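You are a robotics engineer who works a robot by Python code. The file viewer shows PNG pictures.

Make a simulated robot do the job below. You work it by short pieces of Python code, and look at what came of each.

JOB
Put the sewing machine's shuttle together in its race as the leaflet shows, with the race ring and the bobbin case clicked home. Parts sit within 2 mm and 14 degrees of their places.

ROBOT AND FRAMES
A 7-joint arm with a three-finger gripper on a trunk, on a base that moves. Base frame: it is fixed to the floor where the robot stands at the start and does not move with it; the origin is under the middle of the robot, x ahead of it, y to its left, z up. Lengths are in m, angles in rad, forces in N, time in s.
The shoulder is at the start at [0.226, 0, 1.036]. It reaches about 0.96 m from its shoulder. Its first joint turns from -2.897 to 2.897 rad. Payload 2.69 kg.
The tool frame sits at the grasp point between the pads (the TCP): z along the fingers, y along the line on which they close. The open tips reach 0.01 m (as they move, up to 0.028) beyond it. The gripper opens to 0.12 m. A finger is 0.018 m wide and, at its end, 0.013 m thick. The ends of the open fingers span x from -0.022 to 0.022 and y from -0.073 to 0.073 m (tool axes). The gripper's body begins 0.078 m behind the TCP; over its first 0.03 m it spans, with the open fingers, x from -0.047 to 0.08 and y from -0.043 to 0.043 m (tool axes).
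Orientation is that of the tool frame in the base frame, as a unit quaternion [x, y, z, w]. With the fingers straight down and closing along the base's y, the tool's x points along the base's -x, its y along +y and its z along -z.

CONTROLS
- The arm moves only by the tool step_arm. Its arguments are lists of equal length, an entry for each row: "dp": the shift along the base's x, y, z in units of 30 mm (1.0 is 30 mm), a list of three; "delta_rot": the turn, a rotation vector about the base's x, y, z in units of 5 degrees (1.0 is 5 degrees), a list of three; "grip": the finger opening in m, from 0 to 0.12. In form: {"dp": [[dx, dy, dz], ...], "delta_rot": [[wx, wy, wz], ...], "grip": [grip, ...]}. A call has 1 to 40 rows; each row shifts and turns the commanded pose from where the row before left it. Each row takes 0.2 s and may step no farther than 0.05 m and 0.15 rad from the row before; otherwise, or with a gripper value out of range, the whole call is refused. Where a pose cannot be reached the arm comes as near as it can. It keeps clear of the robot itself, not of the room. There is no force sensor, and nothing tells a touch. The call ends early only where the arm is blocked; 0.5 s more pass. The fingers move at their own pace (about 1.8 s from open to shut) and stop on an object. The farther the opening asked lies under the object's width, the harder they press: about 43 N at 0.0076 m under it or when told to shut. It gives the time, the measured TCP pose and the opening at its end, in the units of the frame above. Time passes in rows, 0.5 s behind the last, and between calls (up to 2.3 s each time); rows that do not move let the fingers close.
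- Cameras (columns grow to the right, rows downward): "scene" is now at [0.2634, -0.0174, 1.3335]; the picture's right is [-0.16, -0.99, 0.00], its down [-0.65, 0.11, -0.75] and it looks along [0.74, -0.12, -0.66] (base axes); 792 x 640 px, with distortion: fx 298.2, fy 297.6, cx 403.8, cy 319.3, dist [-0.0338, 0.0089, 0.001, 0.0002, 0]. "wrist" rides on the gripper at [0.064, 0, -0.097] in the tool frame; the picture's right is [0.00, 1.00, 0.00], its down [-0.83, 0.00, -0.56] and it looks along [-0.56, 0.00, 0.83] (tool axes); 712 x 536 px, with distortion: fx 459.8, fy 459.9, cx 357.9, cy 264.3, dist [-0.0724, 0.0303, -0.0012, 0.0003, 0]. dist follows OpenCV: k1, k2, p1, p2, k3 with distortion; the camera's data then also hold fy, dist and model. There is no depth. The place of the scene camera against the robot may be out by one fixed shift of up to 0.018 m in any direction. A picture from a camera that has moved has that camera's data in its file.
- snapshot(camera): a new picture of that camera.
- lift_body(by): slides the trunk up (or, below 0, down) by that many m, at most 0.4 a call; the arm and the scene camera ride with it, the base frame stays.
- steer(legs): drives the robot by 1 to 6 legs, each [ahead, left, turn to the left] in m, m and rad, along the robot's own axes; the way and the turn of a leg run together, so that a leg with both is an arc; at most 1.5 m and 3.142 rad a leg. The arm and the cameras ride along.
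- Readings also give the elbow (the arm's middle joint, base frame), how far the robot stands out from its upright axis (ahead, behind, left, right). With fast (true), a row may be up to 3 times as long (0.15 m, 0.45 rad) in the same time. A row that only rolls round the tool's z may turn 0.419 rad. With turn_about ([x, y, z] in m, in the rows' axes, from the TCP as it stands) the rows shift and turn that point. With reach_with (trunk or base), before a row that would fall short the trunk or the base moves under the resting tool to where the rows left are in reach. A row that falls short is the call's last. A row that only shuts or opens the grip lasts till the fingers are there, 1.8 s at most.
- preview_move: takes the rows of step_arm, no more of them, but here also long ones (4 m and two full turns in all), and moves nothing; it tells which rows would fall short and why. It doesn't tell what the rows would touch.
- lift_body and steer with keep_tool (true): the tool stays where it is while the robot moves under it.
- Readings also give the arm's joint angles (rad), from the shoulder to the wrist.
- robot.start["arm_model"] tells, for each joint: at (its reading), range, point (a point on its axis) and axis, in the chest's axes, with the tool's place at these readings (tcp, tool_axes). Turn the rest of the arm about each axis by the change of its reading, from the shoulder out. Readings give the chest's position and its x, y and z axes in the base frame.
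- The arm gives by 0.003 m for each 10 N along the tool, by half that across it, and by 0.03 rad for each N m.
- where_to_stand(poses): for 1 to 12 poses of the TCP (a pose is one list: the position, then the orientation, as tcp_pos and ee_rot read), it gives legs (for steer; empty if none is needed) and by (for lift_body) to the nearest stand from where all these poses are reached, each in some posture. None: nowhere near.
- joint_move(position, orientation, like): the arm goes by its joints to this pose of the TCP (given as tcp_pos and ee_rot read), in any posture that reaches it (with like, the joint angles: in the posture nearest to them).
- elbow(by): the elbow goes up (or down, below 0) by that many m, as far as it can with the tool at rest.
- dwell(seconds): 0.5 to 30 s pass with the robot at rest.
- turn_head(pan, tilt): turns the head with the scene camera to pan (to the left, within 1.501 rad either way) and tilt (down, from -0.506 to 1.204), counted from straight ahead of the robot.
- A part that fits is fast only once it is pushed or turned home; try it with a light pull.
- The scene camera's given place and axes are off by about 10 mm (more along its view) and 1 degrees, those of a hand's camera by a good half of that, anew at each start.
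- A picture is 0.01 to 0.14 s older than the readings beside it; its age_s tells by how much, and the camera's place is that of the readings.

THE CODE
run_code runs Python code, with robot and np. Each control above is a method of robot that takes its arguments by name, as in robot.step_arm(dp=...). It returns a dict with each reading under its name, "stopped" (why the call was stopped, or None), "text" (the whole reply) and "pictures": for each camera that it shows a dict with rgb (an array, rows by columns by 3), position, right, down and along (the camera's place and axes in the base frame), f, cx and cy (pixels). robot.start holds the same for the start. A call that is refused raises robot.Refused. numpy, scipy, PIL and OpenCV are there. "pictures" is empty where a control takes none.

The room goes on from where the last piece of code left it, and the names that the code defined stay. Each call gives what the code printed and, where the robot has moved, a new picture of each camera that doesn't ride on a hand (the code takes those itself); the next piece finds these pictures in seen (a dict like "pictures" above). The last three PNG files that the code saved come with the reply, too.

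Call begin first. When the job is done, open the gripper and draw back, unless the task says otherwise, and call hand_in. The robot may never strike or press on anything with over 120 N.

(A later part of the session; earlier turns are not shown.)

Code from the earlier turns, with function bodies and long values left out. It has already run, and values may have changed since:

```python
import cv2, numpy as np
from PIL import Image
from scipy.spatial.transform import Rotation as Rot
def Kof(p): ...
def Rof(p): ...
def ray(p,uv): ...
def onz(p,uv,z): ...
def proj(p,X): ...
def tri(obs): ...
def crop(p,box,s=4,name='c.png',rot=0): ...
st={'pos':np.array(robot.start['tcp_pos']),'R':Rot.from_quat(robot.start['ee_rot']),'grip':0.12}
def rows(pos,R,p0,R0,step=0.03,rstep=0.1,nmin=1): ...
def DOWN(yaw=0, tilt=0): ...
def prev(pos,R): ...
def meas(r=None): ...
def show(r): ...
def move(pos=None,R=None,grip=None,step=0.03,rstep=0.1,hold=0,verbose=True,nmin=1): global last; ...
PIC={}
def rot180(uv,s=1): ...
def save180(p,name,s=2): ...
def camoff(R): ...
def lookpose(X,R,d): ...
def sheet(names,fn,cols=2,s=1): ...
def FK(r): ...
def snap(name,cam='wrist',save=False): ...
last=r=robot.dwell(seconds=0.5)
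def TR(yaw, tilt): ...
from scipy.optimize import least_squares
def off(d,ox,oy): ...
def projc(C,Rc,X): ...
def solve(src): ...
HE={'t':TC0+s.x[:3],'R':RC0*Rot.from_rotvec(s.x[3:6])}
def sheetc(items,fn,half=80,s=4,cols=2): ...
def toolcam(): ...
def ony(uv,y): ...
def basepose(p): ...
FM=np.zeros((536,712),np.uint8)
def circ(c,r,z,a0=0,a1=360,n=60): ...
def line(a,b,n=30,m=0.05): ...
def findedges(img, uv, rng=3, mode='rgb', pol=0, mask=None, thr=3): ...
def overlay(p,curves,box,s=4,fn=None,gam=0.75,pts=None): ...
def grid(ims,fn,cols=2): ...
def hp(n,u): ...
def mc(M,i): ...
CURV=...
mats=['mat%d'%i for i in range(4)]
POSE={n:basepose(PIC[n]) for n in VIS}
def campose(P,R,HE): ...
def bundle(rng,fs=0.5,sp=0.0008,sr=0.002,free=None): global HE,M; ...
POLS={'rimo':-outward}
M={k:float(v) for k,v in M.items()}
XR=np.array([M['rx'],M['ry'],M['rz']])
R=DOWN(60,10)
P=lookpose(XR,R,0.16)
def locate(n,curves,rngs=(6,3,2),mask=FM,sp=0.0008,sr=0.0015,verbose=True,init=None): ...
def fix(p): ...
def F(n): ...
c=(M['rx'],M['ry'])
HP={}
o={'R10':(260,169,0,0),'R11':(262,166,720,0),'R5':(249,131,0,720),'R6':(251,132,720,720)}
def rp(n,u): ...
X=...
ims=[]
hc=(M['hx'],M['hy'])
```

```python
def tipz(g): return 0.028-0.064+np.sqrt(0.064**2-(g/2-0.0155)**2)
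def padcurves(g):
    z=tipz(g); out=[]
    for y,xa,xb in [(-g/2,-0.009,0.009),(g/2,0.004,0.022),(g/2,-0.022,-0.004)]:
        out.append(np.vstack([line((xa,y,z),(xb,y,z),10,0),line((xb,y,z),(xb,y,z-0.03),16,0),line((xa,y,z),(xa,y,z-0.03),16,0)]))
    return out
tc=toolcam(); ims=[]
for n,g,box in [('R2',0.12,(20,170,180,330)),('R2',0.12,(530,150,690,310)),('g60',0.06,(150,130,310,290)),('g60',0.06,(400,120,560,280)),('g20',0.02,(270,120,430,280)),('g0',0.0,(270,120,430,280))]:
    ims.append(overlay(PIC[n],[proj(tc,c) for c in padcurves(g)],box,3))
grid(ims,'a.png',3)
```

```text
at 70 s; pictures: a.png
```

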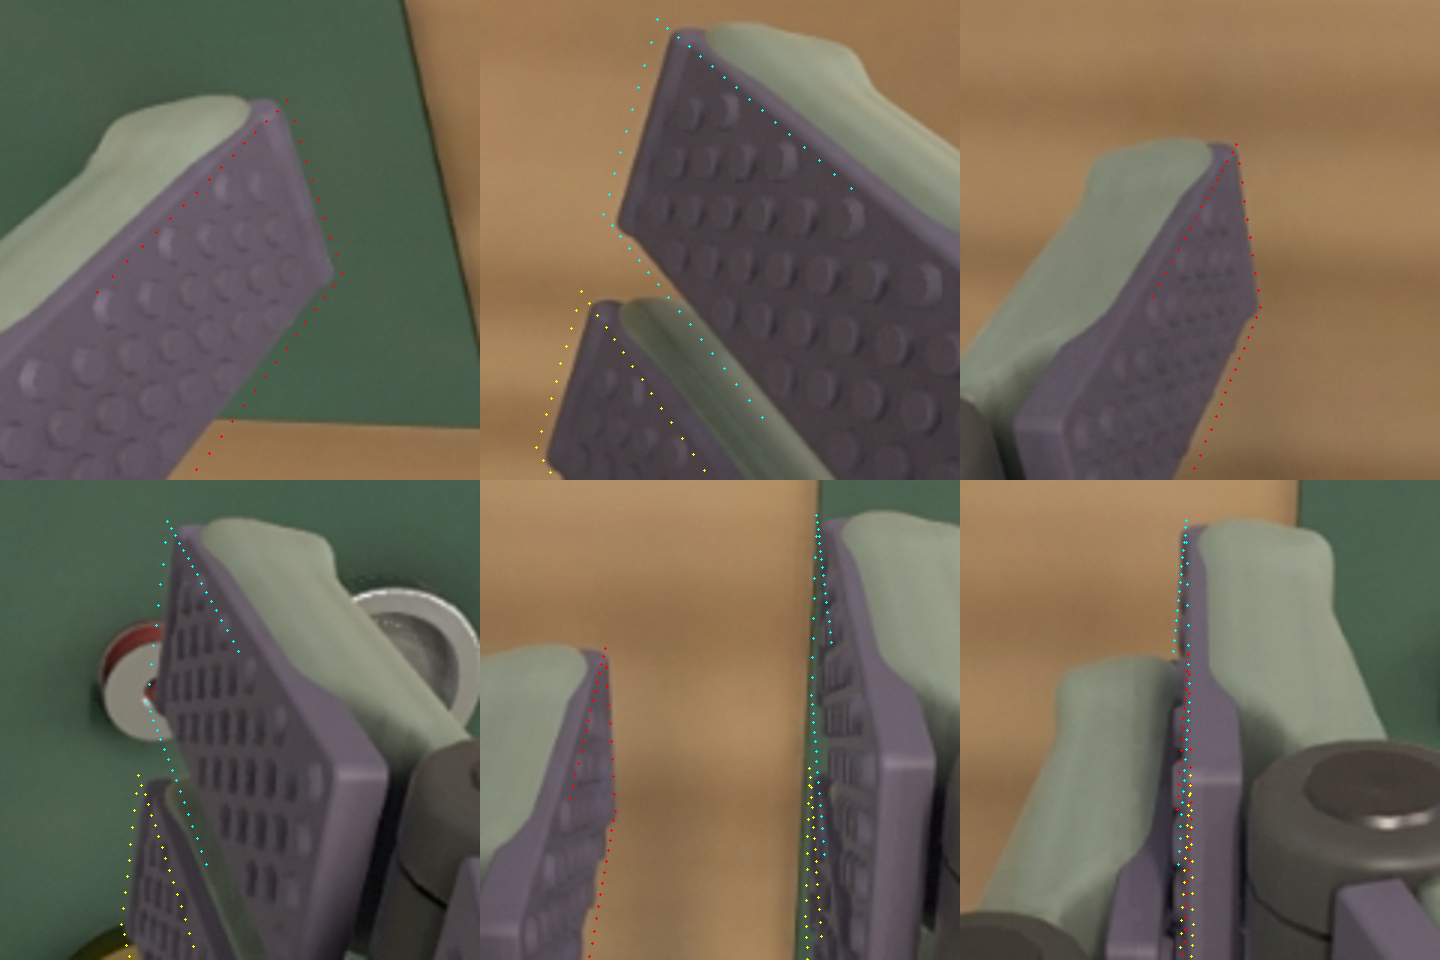

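```python
import itertools
def fmask(g,extra=None):
    tc=toolcam(); m=np.zeros((536,712),np.uint8); z=tipz(g)
    def hull(pts):
        pts=np.array(pts); Xc=(pts-tc['position'])@Rof(tc); uv=Xc[:,:2]/np.maximum(Xc[:,2:],0.005)*452+[357.9,264.3]
        cv2.fillConvexPoly(m,cv2.convexHull(np.clip(uv,-3000,3000).astype(np.int32)),1)
    for sg,xa,xb in [(-1,-0.009,0.009),(1,0.004,0.022),(1,-0.022,-0.004)]:
        y=g/2
        hull([(x,sg*yy,zz) for x in(xa-.0005,xb+.0005) for yy in(y-0.0005,y+0.014) for zz in(z+0.0005,z-0.04)])
        hull([(x,sg*yy,zz) for x in(xa-.003,xb+.003) for yy in(y+0.002,y+0.022) for zz in(z-0.032,z-0.052)])
        hull([(x,sg*yy,zz) for x in(xa-.001,xb+.001) for yy,zz in[(y+0.001,z-0.048),(y+0.02,z-0.045),(0.015,-0.075),(0.04,-0.075)]])
    return cv2.dilate(m,np.ones((5,5),np.uint8))
def look(n,curves,rngs=(6,3,2),**k):
    p=snap(n); return locate(n,curves,rngs,mask=fmask(last['grip_width']),**k)
def padsW(f,g): return [proj(f,f['P']+f['Rt'].apply(c)) for c in padcurves(g)]
a=np.radians(132.7); YH=42.7
PH=np.array([M['hx']+0.00905*np.cos(a),M['hy']+0.00905*np.sin(a),0.8865+0.0275])
OFF=np.array([0.0008,-0.0018,-0.0005])
move(st['pos']+[0,0,0.04])
move([PH[0],PH[1],1.0],DOWN(YH,0),grip=0.038)
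move(PH-OFF+[0,0,0.025],hold=3)
P,R=look('h6',mats+['ringo','ringi','case','bob','hooko'])
print('err',(P-PH)*1000, np.degrees((R*DOWN(YH).inv()).as_rotvec()))
f=F('h6')
im=overlay(f,[proj(f,CURV[c][0](M)) for c in ['hooko','bob','case','ringo']+mats],(0,0,712,536),2)
mk=cv2.resize(fmask(last['grip_width']),(1424,1072)); im[cv2.morphologyEx(mk,cv2.MORPH_GRADIENT,np.ones((2,2)))>0]=255
Image.fromarray(im).save('a.png')
```

```text
t 71.2 tcp [0.755  0.0447 1.0177] err [ 1.6388 -0.9888  1.4074] rerr [-0.28 -0.08 -0.2 ] g 0.1196 stop None q [-0.874, 1.909, 1.321, 1.593, 1.391, 1.838, 1.339]
t 73.1 tcp [ 0.7082 -0.1436  1.001 ] err [ 1.3351 -0.7288  1.    ] rerr [-0.02  0.36 -0.35] g 0.0379 stop None q [-0.576, 1.866, 1.309, 1.632, 1.248, 1.805, 1.267]
t 74.3 tcp [ 0.7079 -0.1422  0.9397] err [ 1.8351 -1.1288  0.2   ] rerr [-0.13  0.32 -0.35] g 0.0379 stop None q [-0.6, 1.787, 1.382, 1.716, 1.321, 1.721, 1.246]
h6 n 221 med 0.1 d [-0.03  0.39 -0.29  0.17  0.89  0.62] vs cmd [ 1.78 -0.84  0.49] [-0.1   0.33  0.01]
err [ 0.9781  0.9607 25.9934] [-0.0987  0.3349  0.0141]
at 74 s; pictures: scene, a.png
```

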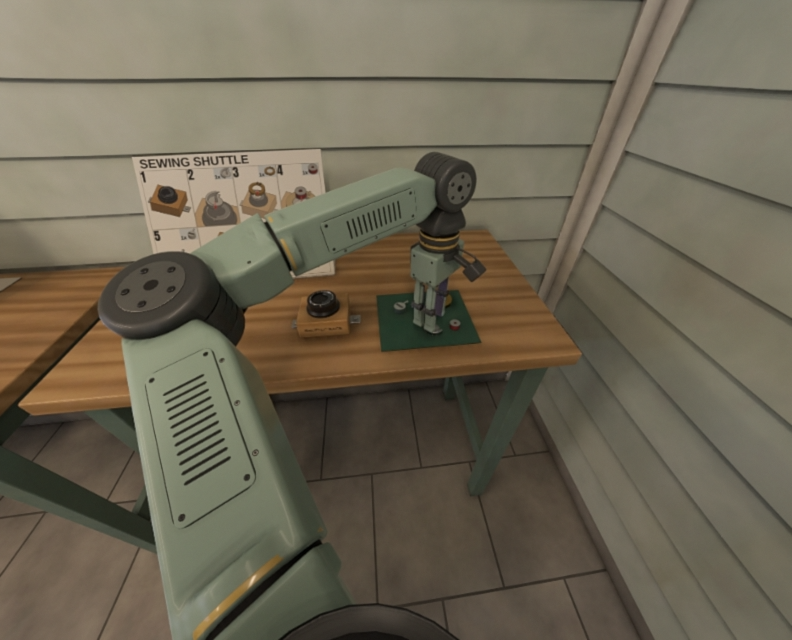

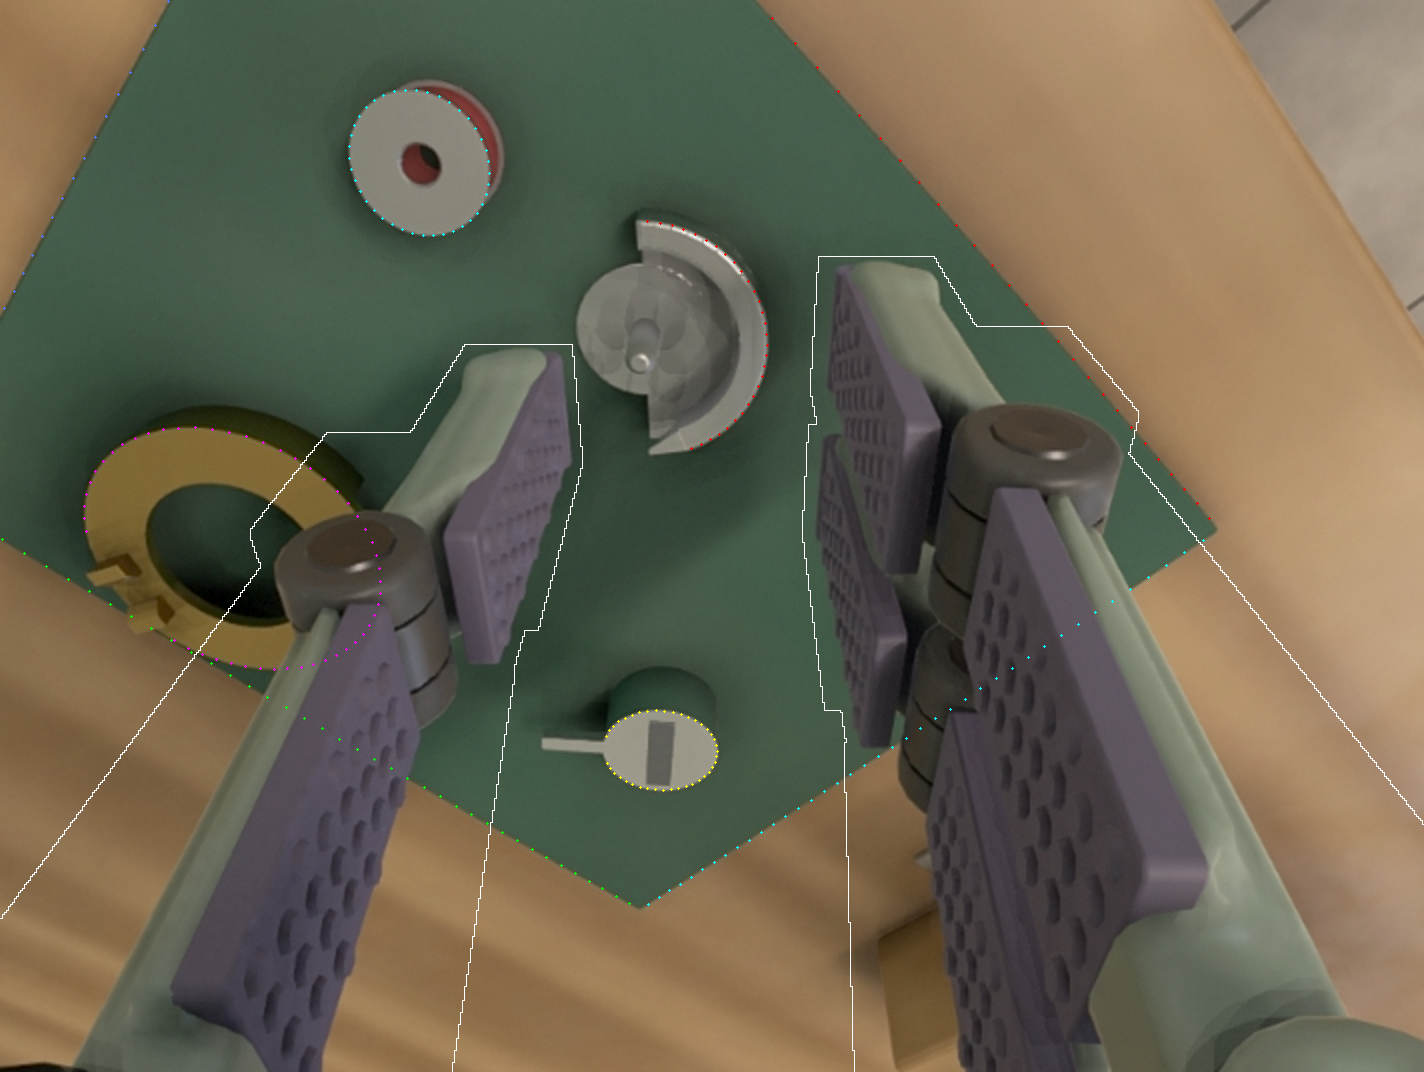

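```python
cnt=[0]
def servo(Pt,Rt,curves,it=2,tol=0.0003,rtol=0.25,cur=None,step=0.008,**k):
    # cur: current true pose estimate
    P,R=cur if cur is not None else CUR
    for i in range(it):
        move(st['pos']+(Pt-P),(Rt*R.inv())*st['R'],hold=3,step=step,verbose=False)
        cnt[0]+=1; n='s%d'%cnt[0]
        P,R=look(n,curves,**k); CUR[:]=[P,R]
        e=P-Pt; re=np.degrees((R*Rt.inv()).as_rotvec())
        print('  servo err mm',(e*1000).round(2),'deg',re.round(2),'g',last['grip_width'])
        if np.abs(e).max()<tol and np.abs(re).max()<rtol: break
    return n
CUR=[P,R]
MC=mats+['ringo','ringi','case','bob','hooko']
n=servo(PH+[0,0,0.008],DOWN(YH),MC,it=1)
n=servo(PH,DOWN(YH),MC,it=3)
f=F(n)
overlay(f,[proj(f,CURV[c][0](M)) for c in ['hooko']]+padsW(f,0.038),(200,90,520,340),4,'a.png');
```

```text
s1 n 208 med 0.1 d [ 0.25 -1.2  -0.56  0.15  0.7   0.97] vs cmd [ 1.35 -1.76  0.57] [-0.29  0.14  0.01]
  servo err mm [-0.43 -0.92  0.08] deg [-0.19 -0.2  -0.01] g 0.0379
s2 n 202 med 0.12 d [ 0.97 -0.48 -0.4   0.    1.22  1.59] vs cmd [ 1.02 -1.67 -0.55] [-0.49 -0.07  0.01]
  servo err mm [-0.33  0.09 -1.12] deg [-0.19 -0.2  -0.  ] g 0.0379
s3 n 201 med 0.12 d [ 0.33  0.51 -0.08  0.52  0.83  2.06] vs cmd [ 0.73 -1.61 -0.5 ] [-0.11  0.15  0.  ]
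  servo err mm [-0.29  0.06  0.05] deg [ 0.37  0.21 -0.01] g 0.0379
s4 n 200 med 0.11 d [-0.06 -0.56 -0.25  0.97  1.48 -0.85] vs cmd [ 0.46 -0.96 -0.57] [-0.3  -0.1   0.01]
  servo err mm [-0.27  0.64 -0.07] deg [-0.19 -0.25  0.01] g 0.0379
at 79 s; pictures: scene, a.png
```

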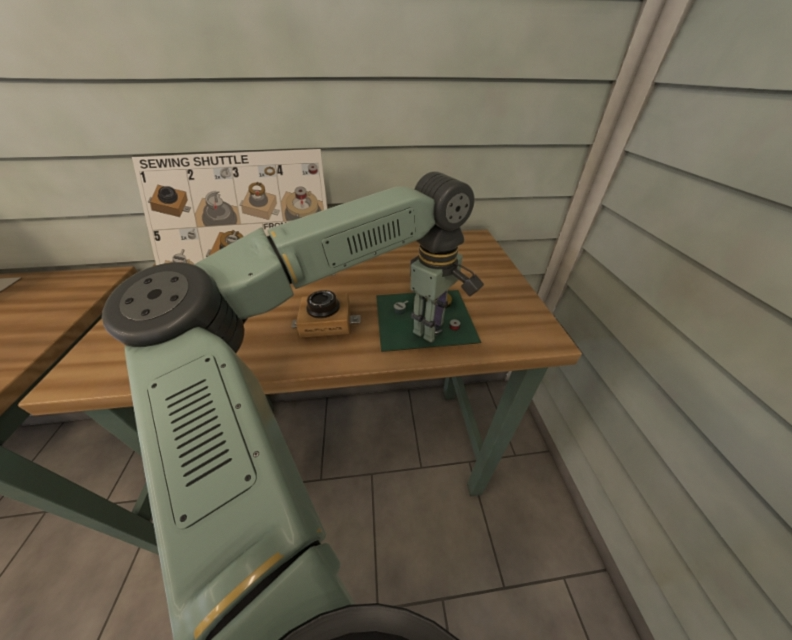

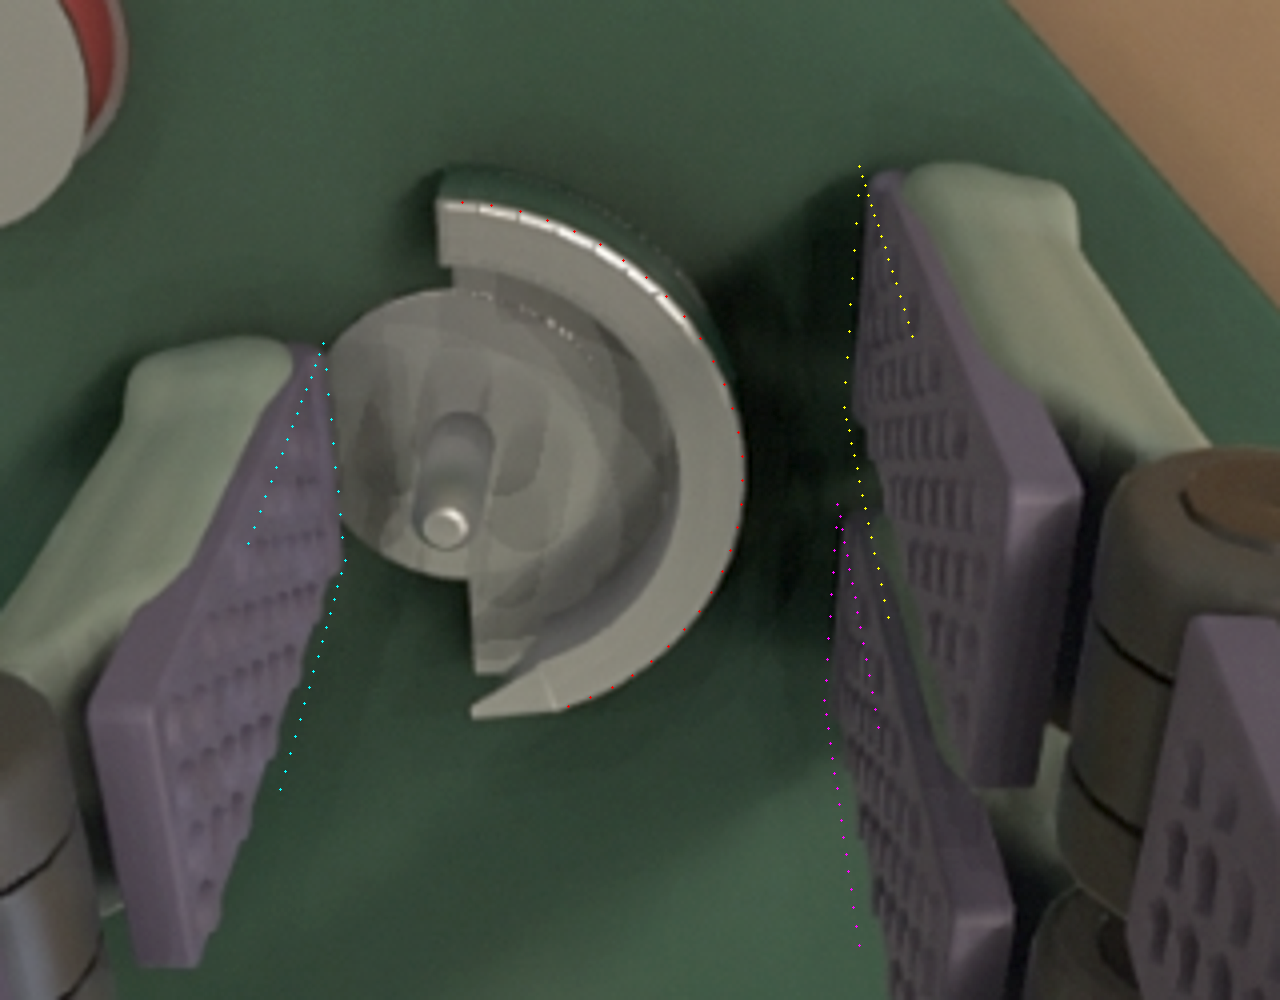

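```python
move(grip=0.027,hold=1)
move(grip=0.019,hold=3)
P,R=look('h7',mats+['ringo','ringi','case','bob']); CUR[:]=[P,R]
f=F('h7')
overlay(f,[proj(f,CURV[c][0](M)) for c in ['hooko','hookf']]+padsW(f,last['grip_width']),(200,90,520,340),4,'a.png');
```

```text
t 79.3 tcp [ 0.7076 -0.141   0.9159] err [1.465  0.2646 1.3968] rerr [-0.18  0.   -0.25] g 0.0275 stop None q [-0.611, 1.758, 1.415, 1.754, 1.361, 1.681, 1.232]
t 80.7 tcp [ 0.7076 -0.141   0.9161] err [1.465  0.2646 1.5968] rerr [-0.18  0.   -0.25] g 0.0235 stop None q [-0.611, 1.758, 1.415, 1.754, 1.361, 1.681, 1.232]
h7 n 185 med 0.09 d [-0.04 -0.57 -0.17  0.68  1.64 -1.16] vs cmd [ 0.38 -0.8  -0.4 ] [-0.33 -0.09 -0.  ]
at 81 s; pictures: scene, a.png
```

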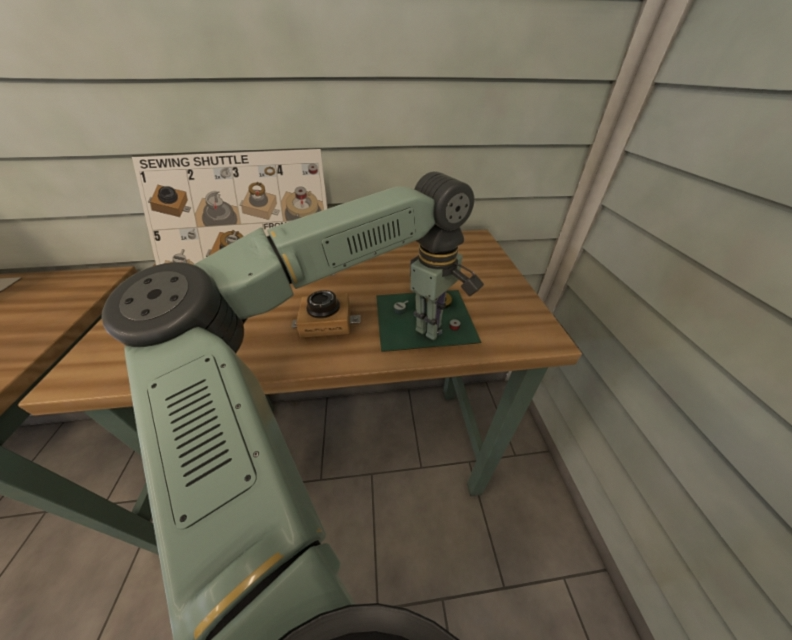

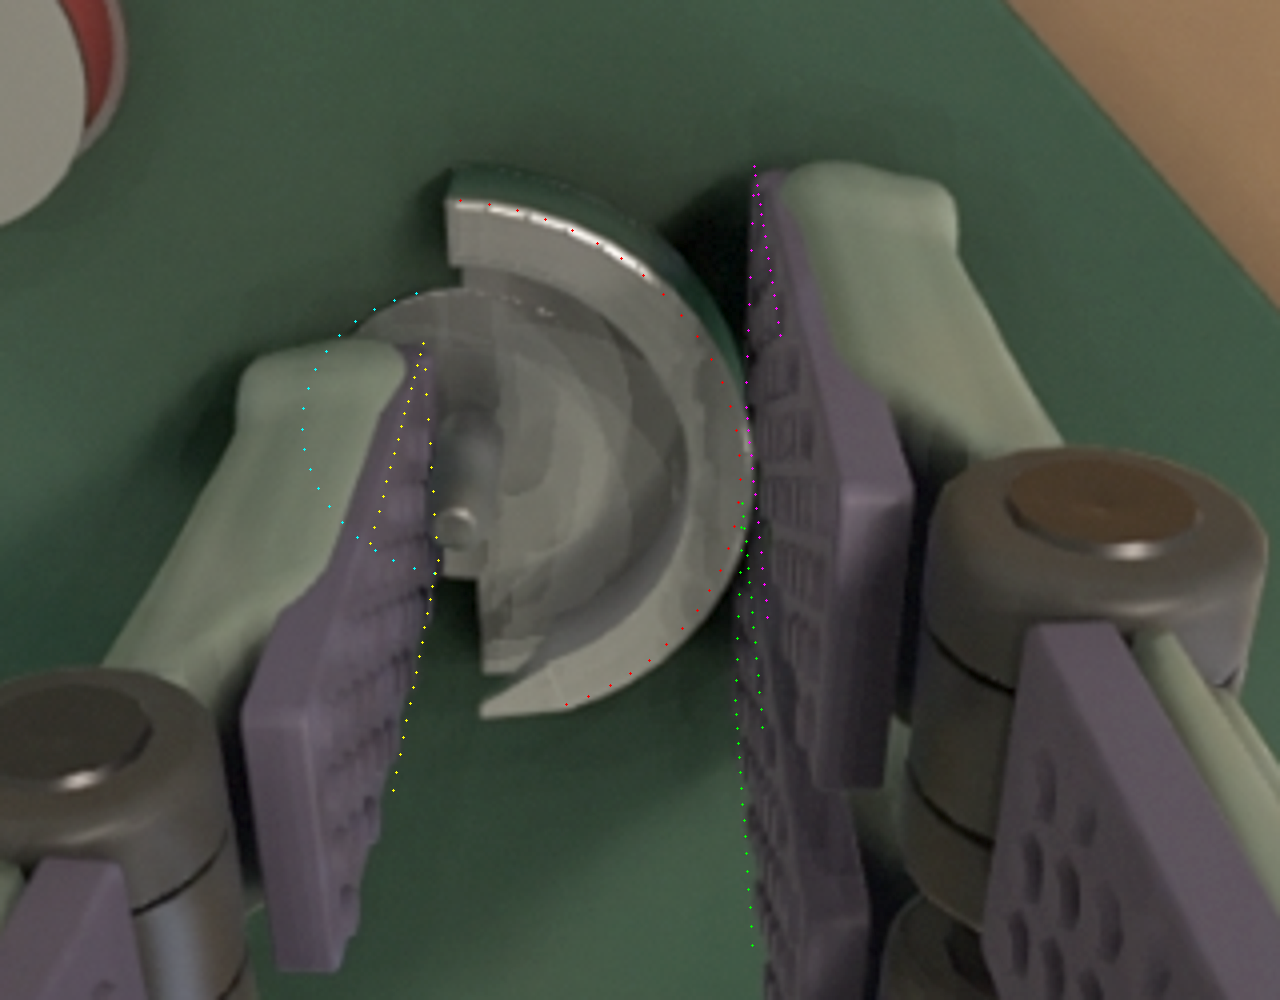

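```python
# object frames: origin on axis at the TOP face, z up, x toward far side when assembled
HOOK=[(circ((0,0),0.021,0,18,178,40),'r',0),(circ((0,0),0.0168,0,20,178,40),'gray',0),(circ((0,0),0.012,-0.007,183,235,12),'r',0),
      (line((-0.0208,0,0),(-0.017,0,0),5,0.15),'r',0),(line((0.012,0,-0.007),(0.021,0,-0.007),8,0.1),'r',0)]
def fitobj(n,model,T0,rngs=(6,3,2),mask=None,sig=(3,3,0.5,0.01,0.01,0.1),cam=None,verbose=True):
    # T0=(t,R) object in tool frame (or in the frame of cam)
    p=PIC[n]; img=p['rgb'].astype(float); C,Rc=(HE['t'],HE['R'].as_matrix()) if cam is None else (cam['position'],Rof(cam))
    v=np.zeros(6)
    def T(v): return T0[0]+v[:3]/1000,Rot.from_rotvec(v[3:])*T0[1]
    for rng in rngs:
        t,R=T(v);E=[]
        for X,mode,pol in model:
            pts,nr,ok=findedges(img,projc(C,Rc,t+R.apply(X)),rng,mode,pol,mask)
            if ok.sum()>1:E.append((X[ok],pts[ok],nr[ok]))
        X,pts,nr=[np.concatenate(a) for a in zip(*E)]; fs=rng/5
        def res(v,raw=False):
            t,R=T(v); e=((projc(C,Rc,t+R.apply(X))-pts)*nr).sum(1)
            if raw: return e
            return np.concatenate([np.sign(e)*np.sqrt(np.log1p((e/fs)**2))*0.7,v/np.array(sig)])
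        v=least_squares(res,v,x_scale=[1,1,1,.02,.02,.02]).x
    if verbose: print('  obj n',len(X),'med',np.median(np.abs(res(v,True))).round(2),'d mm',v[:3].round(2),'deg',np.degrees(v[3:]).round(2),'t',(T(v)[0]*1000).round(2))
    return T(v)
def objcurves(model,T,cam=None):
    cam=cam or toolcam(); return [proj(cam,T[0]+T[1].apply(X)) for X,_,_ in model]
P,R=POSE['h7']
Th=(R.inv().apply(np.array([M['hx'],M['hy'],M['hz']])-P),R.inv()*Rot.from_euler('z',42.7,degrees=True))
Th=fitobj('h7',HOOK,Th,mask=fmask(0.026))
move(st['pos']+[0,0,0.03],step=0.006,hold=2); snap('h8')
Th2=fitobj('h8',HOOK,Th,mask=fmask(0.026))
overlay(PIC['h8'],objcurves(HOOK,Th2),(200,90,520,340),4,'a.png');
```

```text
obj n 94 med 0.52 d mm [-0.02  0.75 -0.07] deg [-0.31 -0.05  0.02] t [ 0.27 -9.   22.94]
t 82.4 tcp [ 0.7063 -0.1434  0.9453] err [ 0.165  -2.1354  0.7968] rerr [-0.32  0.07 -0.25] g 0.0235 stop None q [-0.606, 1.796, 1.374, 1.724, 1.318, 1.721, 1.239]
  obj n 94 med 0.57 d mm [ 0.09 -0.   -0.04] deg [-0.38  0.28  0.06] t [ 0.36 -9.   22.9 ]
at 82 s; pictures: scene, a.png
```

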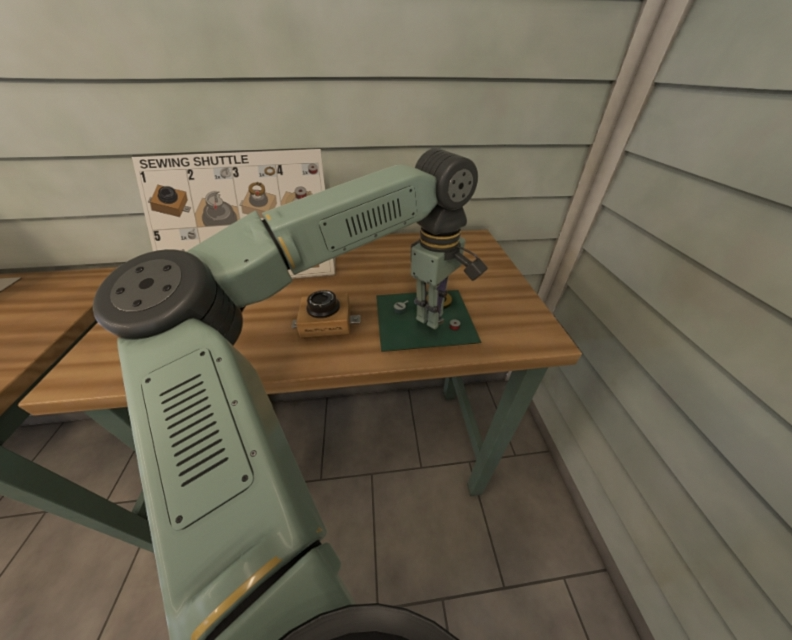

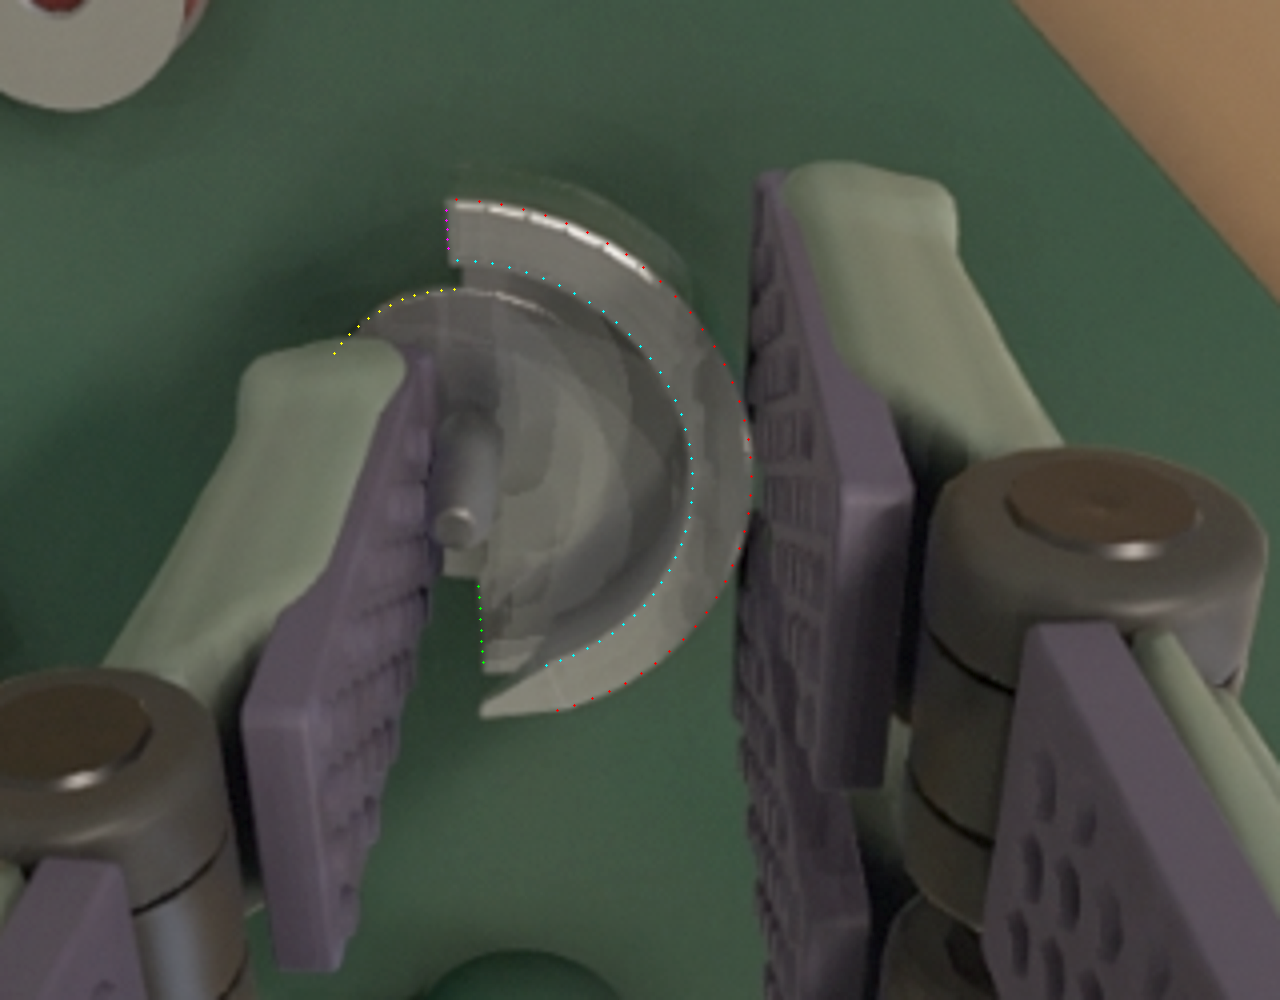

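```python
P,R=POSE['h7']
Th=(np.array([0.0003,-0.0090,0.02294]),R.inv()*Rot.from_euler('z',42.7,degrees=True))
YR=-1.35
def toolfor(T,Xo,yaw):
    Ro=Rot.from_euler('z',yaw,degrees=True); Rt=Ro*T[1].inv(); return np.array(Xo)-Rt.apply(T[0]),Rt
M.update(shr=0.029,shz=0.943,flr=0.0352,flz=0.9205)
CURV['sh']=(lambda M:circ((M['rx'],M['ry']),M['shr'],M['shz'],n=72),'gray',0)
CURV['fl']=(lambda M:circ((M['rx'],M['ry']),M['flr'],M['flz'],110,250,50),'r',0)
def fitM(keys,items,rngs=(6,3,2)):
    for rng in rngs:
        E=[]
        for n,c in items:
            C,Rc=campose(*POSE[n],HE); f,mode,pol=CURV[c]
            g=PIC[n].get('read',{}).get('grip_width',0.12)
            pts,nr,ok=findedges(PIC[n]['rgb'].astype(float),projc(C,Rc,f(M)),rng,mode,pol,fmask(g))
            E.append((C,Rc,f,pts[ok],nr[ok],ok))
        def res(v):
            m=dict(M);m.update({k:x/1000 for k,x in zip(keys,v)})
            return np.concatenate([((projc(C,Rc,f(m)[ok])-pts)*nr).sum(1) for C,Rc,f,pts,nr,ok in E])
        s=least_squares(res,[M[k]*1000 for k in keys],loss='cauchy',f_scale=rng/5)
        M.update({k:x/1000 for k,x in zip(keys,s.x)})
    print(dict(zip(keys,s.x.round(2))),'med',np.median(np.abs(s.fun)).round(2),len(s.fun))
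fitM(['shr','shz'],[(n,'sh') for n in ['R2','R3','R4','R5','R7','R8','R9','R10','R11']],(3,2,2))
fitM(['flr','flz'],[(n,'fl') for n in ['R1','R2','R10']])
Pt,Rt=toolfor(Th,[M['rx'],M['ry'],0.9452+0.009+0.02],YR); print(Pt)
move([st['pos'][0],st['pos'][1],1.02],step=0.02)
move([Pt[0]-0.001,Pt[1]+0.001,1.02],Rt,step=0.02,rstep=0.07)
move(Pt+[-0.001,0.001,0],step=0.01,hold=3)
p=snap('h9')
def objmask(T,r,z0,z1,a0=0,a1=360):
    X=np.vstack([circ((0,0),r,z0,a0,a1),circ((0,0),r,z1,a0,a1)]); uv=proj(toolcam(),T[0]+T[1].apply(X))
    m=np.zeros((536,712),np.uint8); cv2.fillConvexPoly(m,cv2.convexHull(uv.astype(np.int32)),1); return cv2.dilate(m,np.ones((7,7),np.uint8))
HM=objmask(Th,0.021,0,-0.009,-2,182)|objmask(Th,0.012,-0.007,-0.009)
XM=[HM]
def look(n,curves,rngs=(6,3,2),**k):
    p=snap(n); return locate(n,curves,rngs,mask=fmask(last['grip_width'])|XM[0],**k)
RCV=['rimo','rimi','sh','fl']+mats
P,R=locate('h9',RCV,(4,3,2),mask=fmask(0.0235)|HM); CUR[:]=[P,R]
f=F('h9')
overlay(f,[proj(f,CURV[c][0](M)) for c in RCV]+objcurves(HOOK,Th),(0,0,712,536),2,'a.png');
```

```text
{'shr': np.float64(28.88), 'shz': np.float64(943.1)} med 0.12 546
{'flr': np.float64(33.63), 'flz': np.float64(920.13)} med 0.13 150
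[0.7693 0.0815 0.9971]
t 83.6 tcp [ 0.7053 -0.1402  1.0207] err [-0.835   1.0646  0.7   ] rerr [-0.32  0.07 -0.25] g 0.0235 stop None q [-0.579, 1.894, 1.283, 1.62, 1.225, 1.822, 1.271]
t 86.5 tcp [0.7683 0.0815 1.021 ] err [ 0.0196 -1.0052  1.    ] rerr [ 0.1   0.25 -0.14] g 0.0235 stop None q [-0.894, 1.85, 1.306, 1.415, 1.319, 1.868, 2.567]
t 87.8 tcp [0.7695 0.081  0.997 ] err [ 1.2196 -1.5052 -0.0885] rerr [-0.36  0.37 -0.02] g 0.0235 stop None q [-0.906, 1.815, 1.325, 1.452, 1.34, 1.834, 2.557]
h9 n 146 med 0.15 d [-0.6  -1.23 -0.09 -1.37  0.67 -0.97] vs cmd [ 1.84 -1.15 -0.54] [-0.26  0.22  0.18]
at 88 s; pictures: scene, a.png
```

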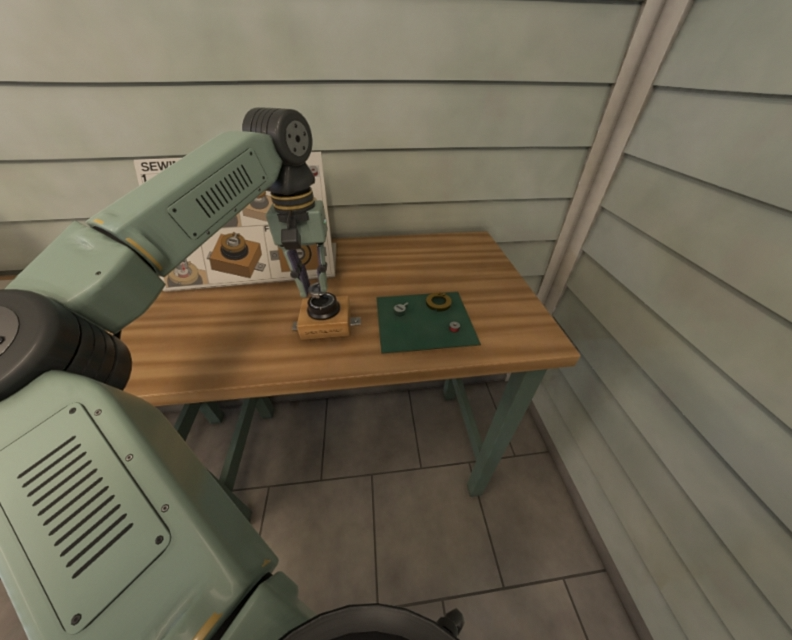

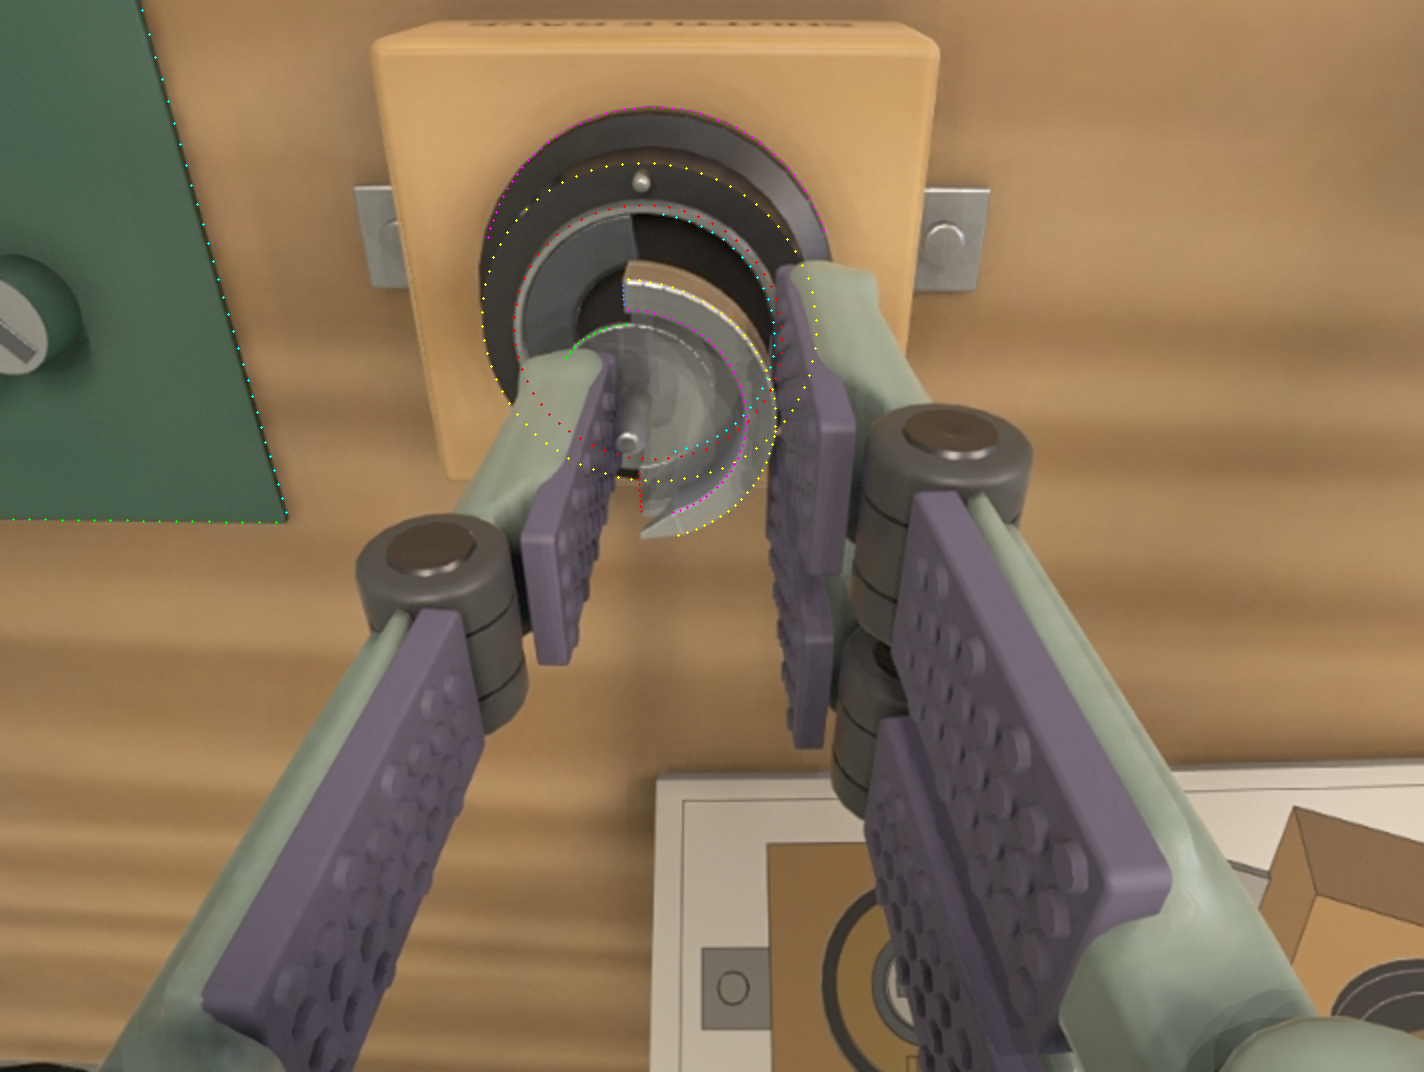

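```python
def objworld(T,PR=None):
    P,R=PR or CUR; return P+R.apply(T[0]),R*T[1]
def servo_obj(T,Xo,yaw,curves,it=3,tol=0.0003,step=0.004,rot=True,gain=1.0,rngs=(4,3,2)):
    Rw=Rot.from_euler('z',yaw,degrees=True)
    for i in range(it):
        X,Ro=objworld(T); re=(Rw*Ro.inv()).as_rotvec()
        if not rot or np.degrees(np.abs(re).max())<0.45: re=re*0
        dR=Rot.from_rotvec(re); P,R=CUR
        Xn=P+(dR*R).apply(T[0])
        move(st['pos']+(np.array(Xo)-Xn)*(1 if i==0 else gain),dR*st['R'],hold=3,step=step,verbose=False)
        cnt[0]+=1; n='s%d'%cnt[0]
        CUR[:]=look(n,curves,rngs)
        X,Ro=objworld(T); e=X-Xo
        print('  obj err mm',(e*1000).round(2),'deg',np.degrees((Ro*Rw.inv()).as_rotvec()).round(2),'g',last['grip_width'])
        if np.abs(e[:2]).max()<tol and abs(e[2])<0.0007: break
    return n
n=servo_obj(Th,[M['rx'],M['ry'],0.959],YR,RCV,it=1)
n=servo_obj(Th,[M['rx'],M['ry'],0.956],YR,RCV,it=4,tol=0.00025,gain=0.8)
f=F(n)
overlay(f,[proj(f,CURV[c][0](M)) for c in ['rimo','sh']]+objcurves(HOOK,Th),(200,70,520,340),4,'a.png');
```

```text
s5 n 131 med 0.16 d [-0.46  0.27  0.18 -0.78  1.19 -2.28] vs cmd [ 1.23 -3.09  0.82] [-0.27  0.26  0.19]
  obj err mm [-0.62 -1.94  1.36] deg [-0.27  0.26  0.19] g 0.0235
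s6 n 122 med 0.19 d [ 0.48  0.19 -1.02 -1.88  0.25 -1.1 ] vs cmd [ 1.98 -2.41 -0.47] [-0.22  0.25  0.17]
  obj err mm [ 0.76  0.7  -1.3 ] deg [-0.22  0.25  0.17] g 0.0235
s7 n 128 med 0.2 d [ 0.04 -0.58 -0.22 -0.68  0.72 -0.96] vs cmd [ 1.42 -2.74 -0.55] [-0.25  0.23  0.14]
  obj err mm [-0.41 -0.2  -0.34] deg [-0.25  0.23  0.14] g 0.0235
s8 n 133 med 0.15 d [ 0.04  0.41  0.48 -1.15  0.38 -0.13] vs cmd [ 2.11 -3.08  0.09] [-0.25  0.2   0.16]
  obj err mm [ 0.62 -0.38  0.57] deg [-0.25  0.2   0.16] g 0.0235
s9 n 126 med 0.17 d [ 0.8  -0.69  0.03 -1.38  0.68 -0.88] vs cmd [ 1.79 -2.19  0.31] [-0.29  0.2   0.16]
  obj err mm [-0.2   0.8   0.35] deg [-0.29  0.2   0.16] g 0.0235
at 93 s; pictures: scene, a.png
```

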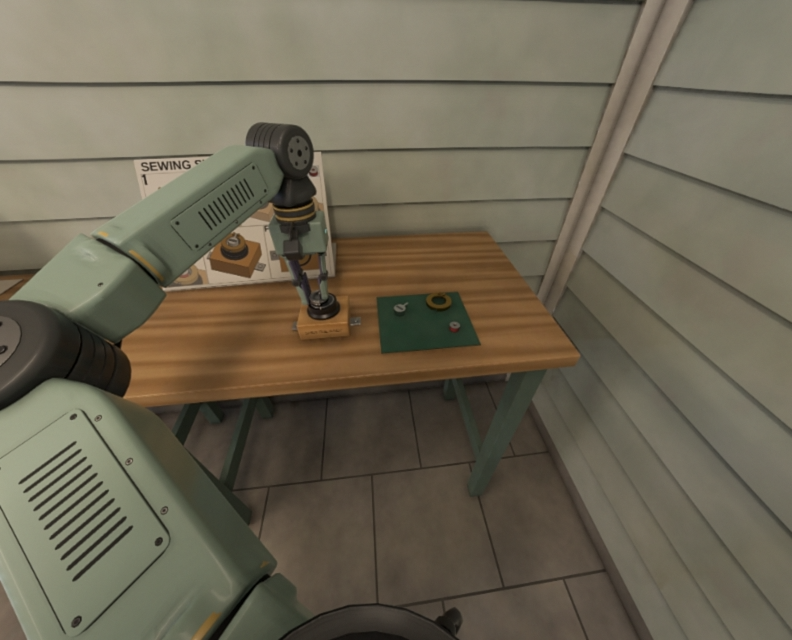

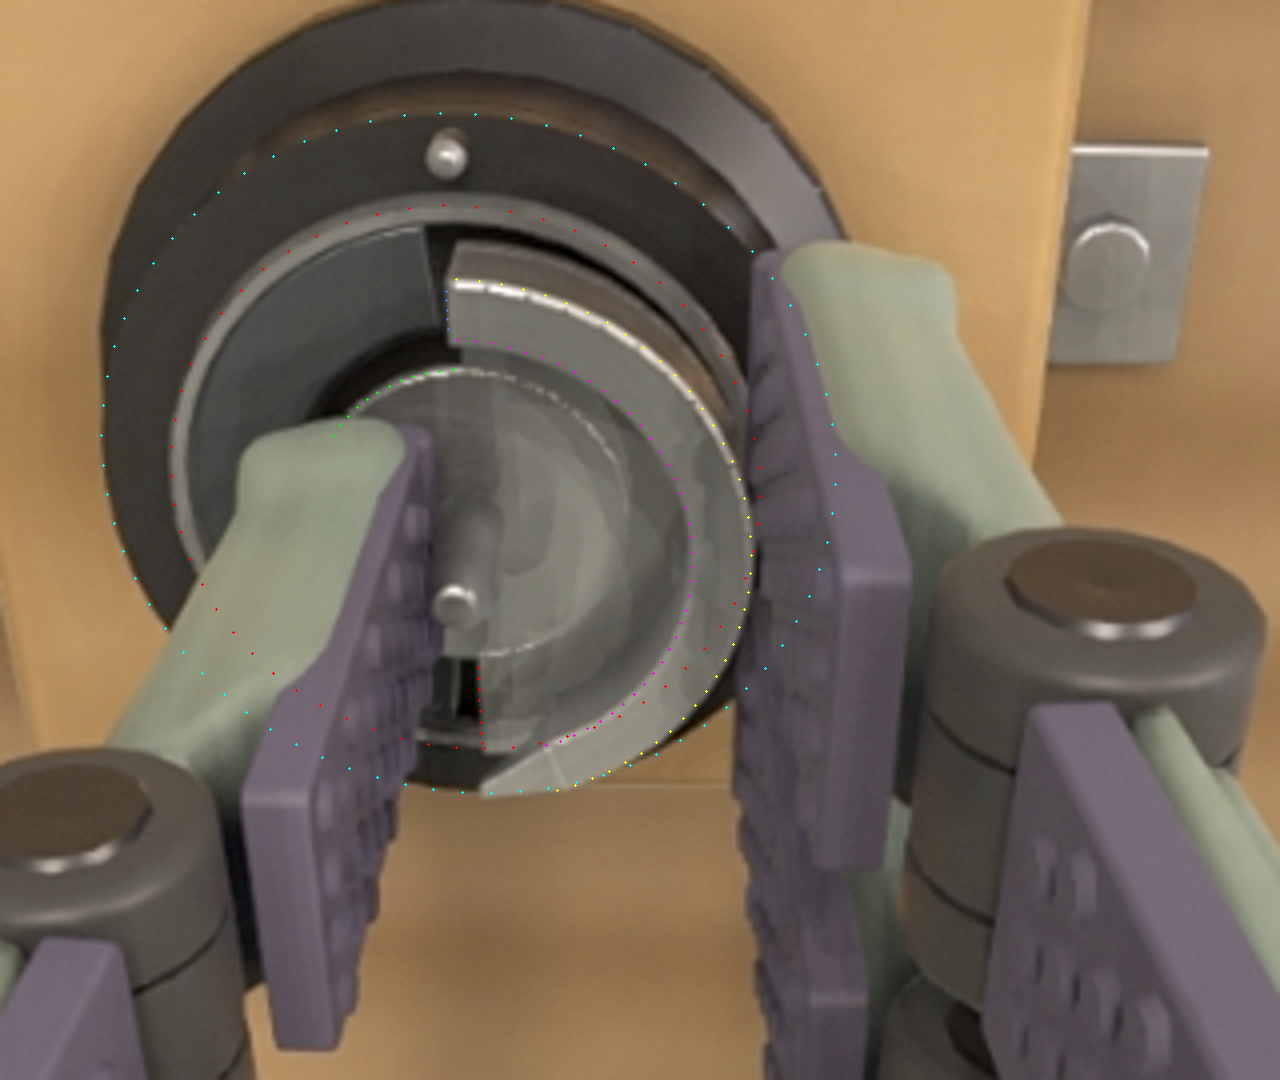

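```python
def meanoff(names): return np.mean([POSE[n][0]-PIC[n]['cmd'][0] for n in names],0)
OFF=meanoff(['s5','s6','s7','s8','s9']); print(OFF)
def place(T,Xo,curves,OFF,step=0.001,rngs=(4,3,2),hold=3):
    P,R=CUR
    move(np.array(Xo)-R.apply(T[0])-OFF,hold=hold,step=step,verbose=False)
    cnt[0]+=1; n='s%d'%cnt[0]; CUR[:]=look(n,curves,rngs)
    X,Ro=objworld(T); print('  obj at',((X-[M['rx'],M['ry'],0])*1000).round(2),'deg',np.degrees(Ro.as_rotvec()).round(2),'g',last['grip_width'])
    return n
n=place(Th,[M['rx'],M['ry'],0.953],RCV,OFF)
T=fitobj(n,HOOK,Th,(3,2),mask=fmask(0.026))
f=F(n)
overlay(f,[proj(f,CURV[c][0](M)) for c in ['rimo','sh']]+objcurves(HOOK,Th),(200,70,520,340),4,'a.png');
```

```text
[ 0.0017 -0.0027  0.    ]
s10 n 132 med 0.18 d [ 0.75 -0.25 -0.42 -0.82  0.04 -0.22] vs cmd [ 1.46 -2.3  -0.14] [-0.24  0.22  0.15]
  obj at [ -0.26   0.42 952.82] deg [-0.25  0.22 -1.2 ] g 0.0235
  obj n 96 med 0.47 d mm [ 0.09 -0.23 -0.11] deg [-0.37 -0.02 -0.64] t [ 0.39 -9.23 22.83]
at 95 s; pictures: scene, a.png
```

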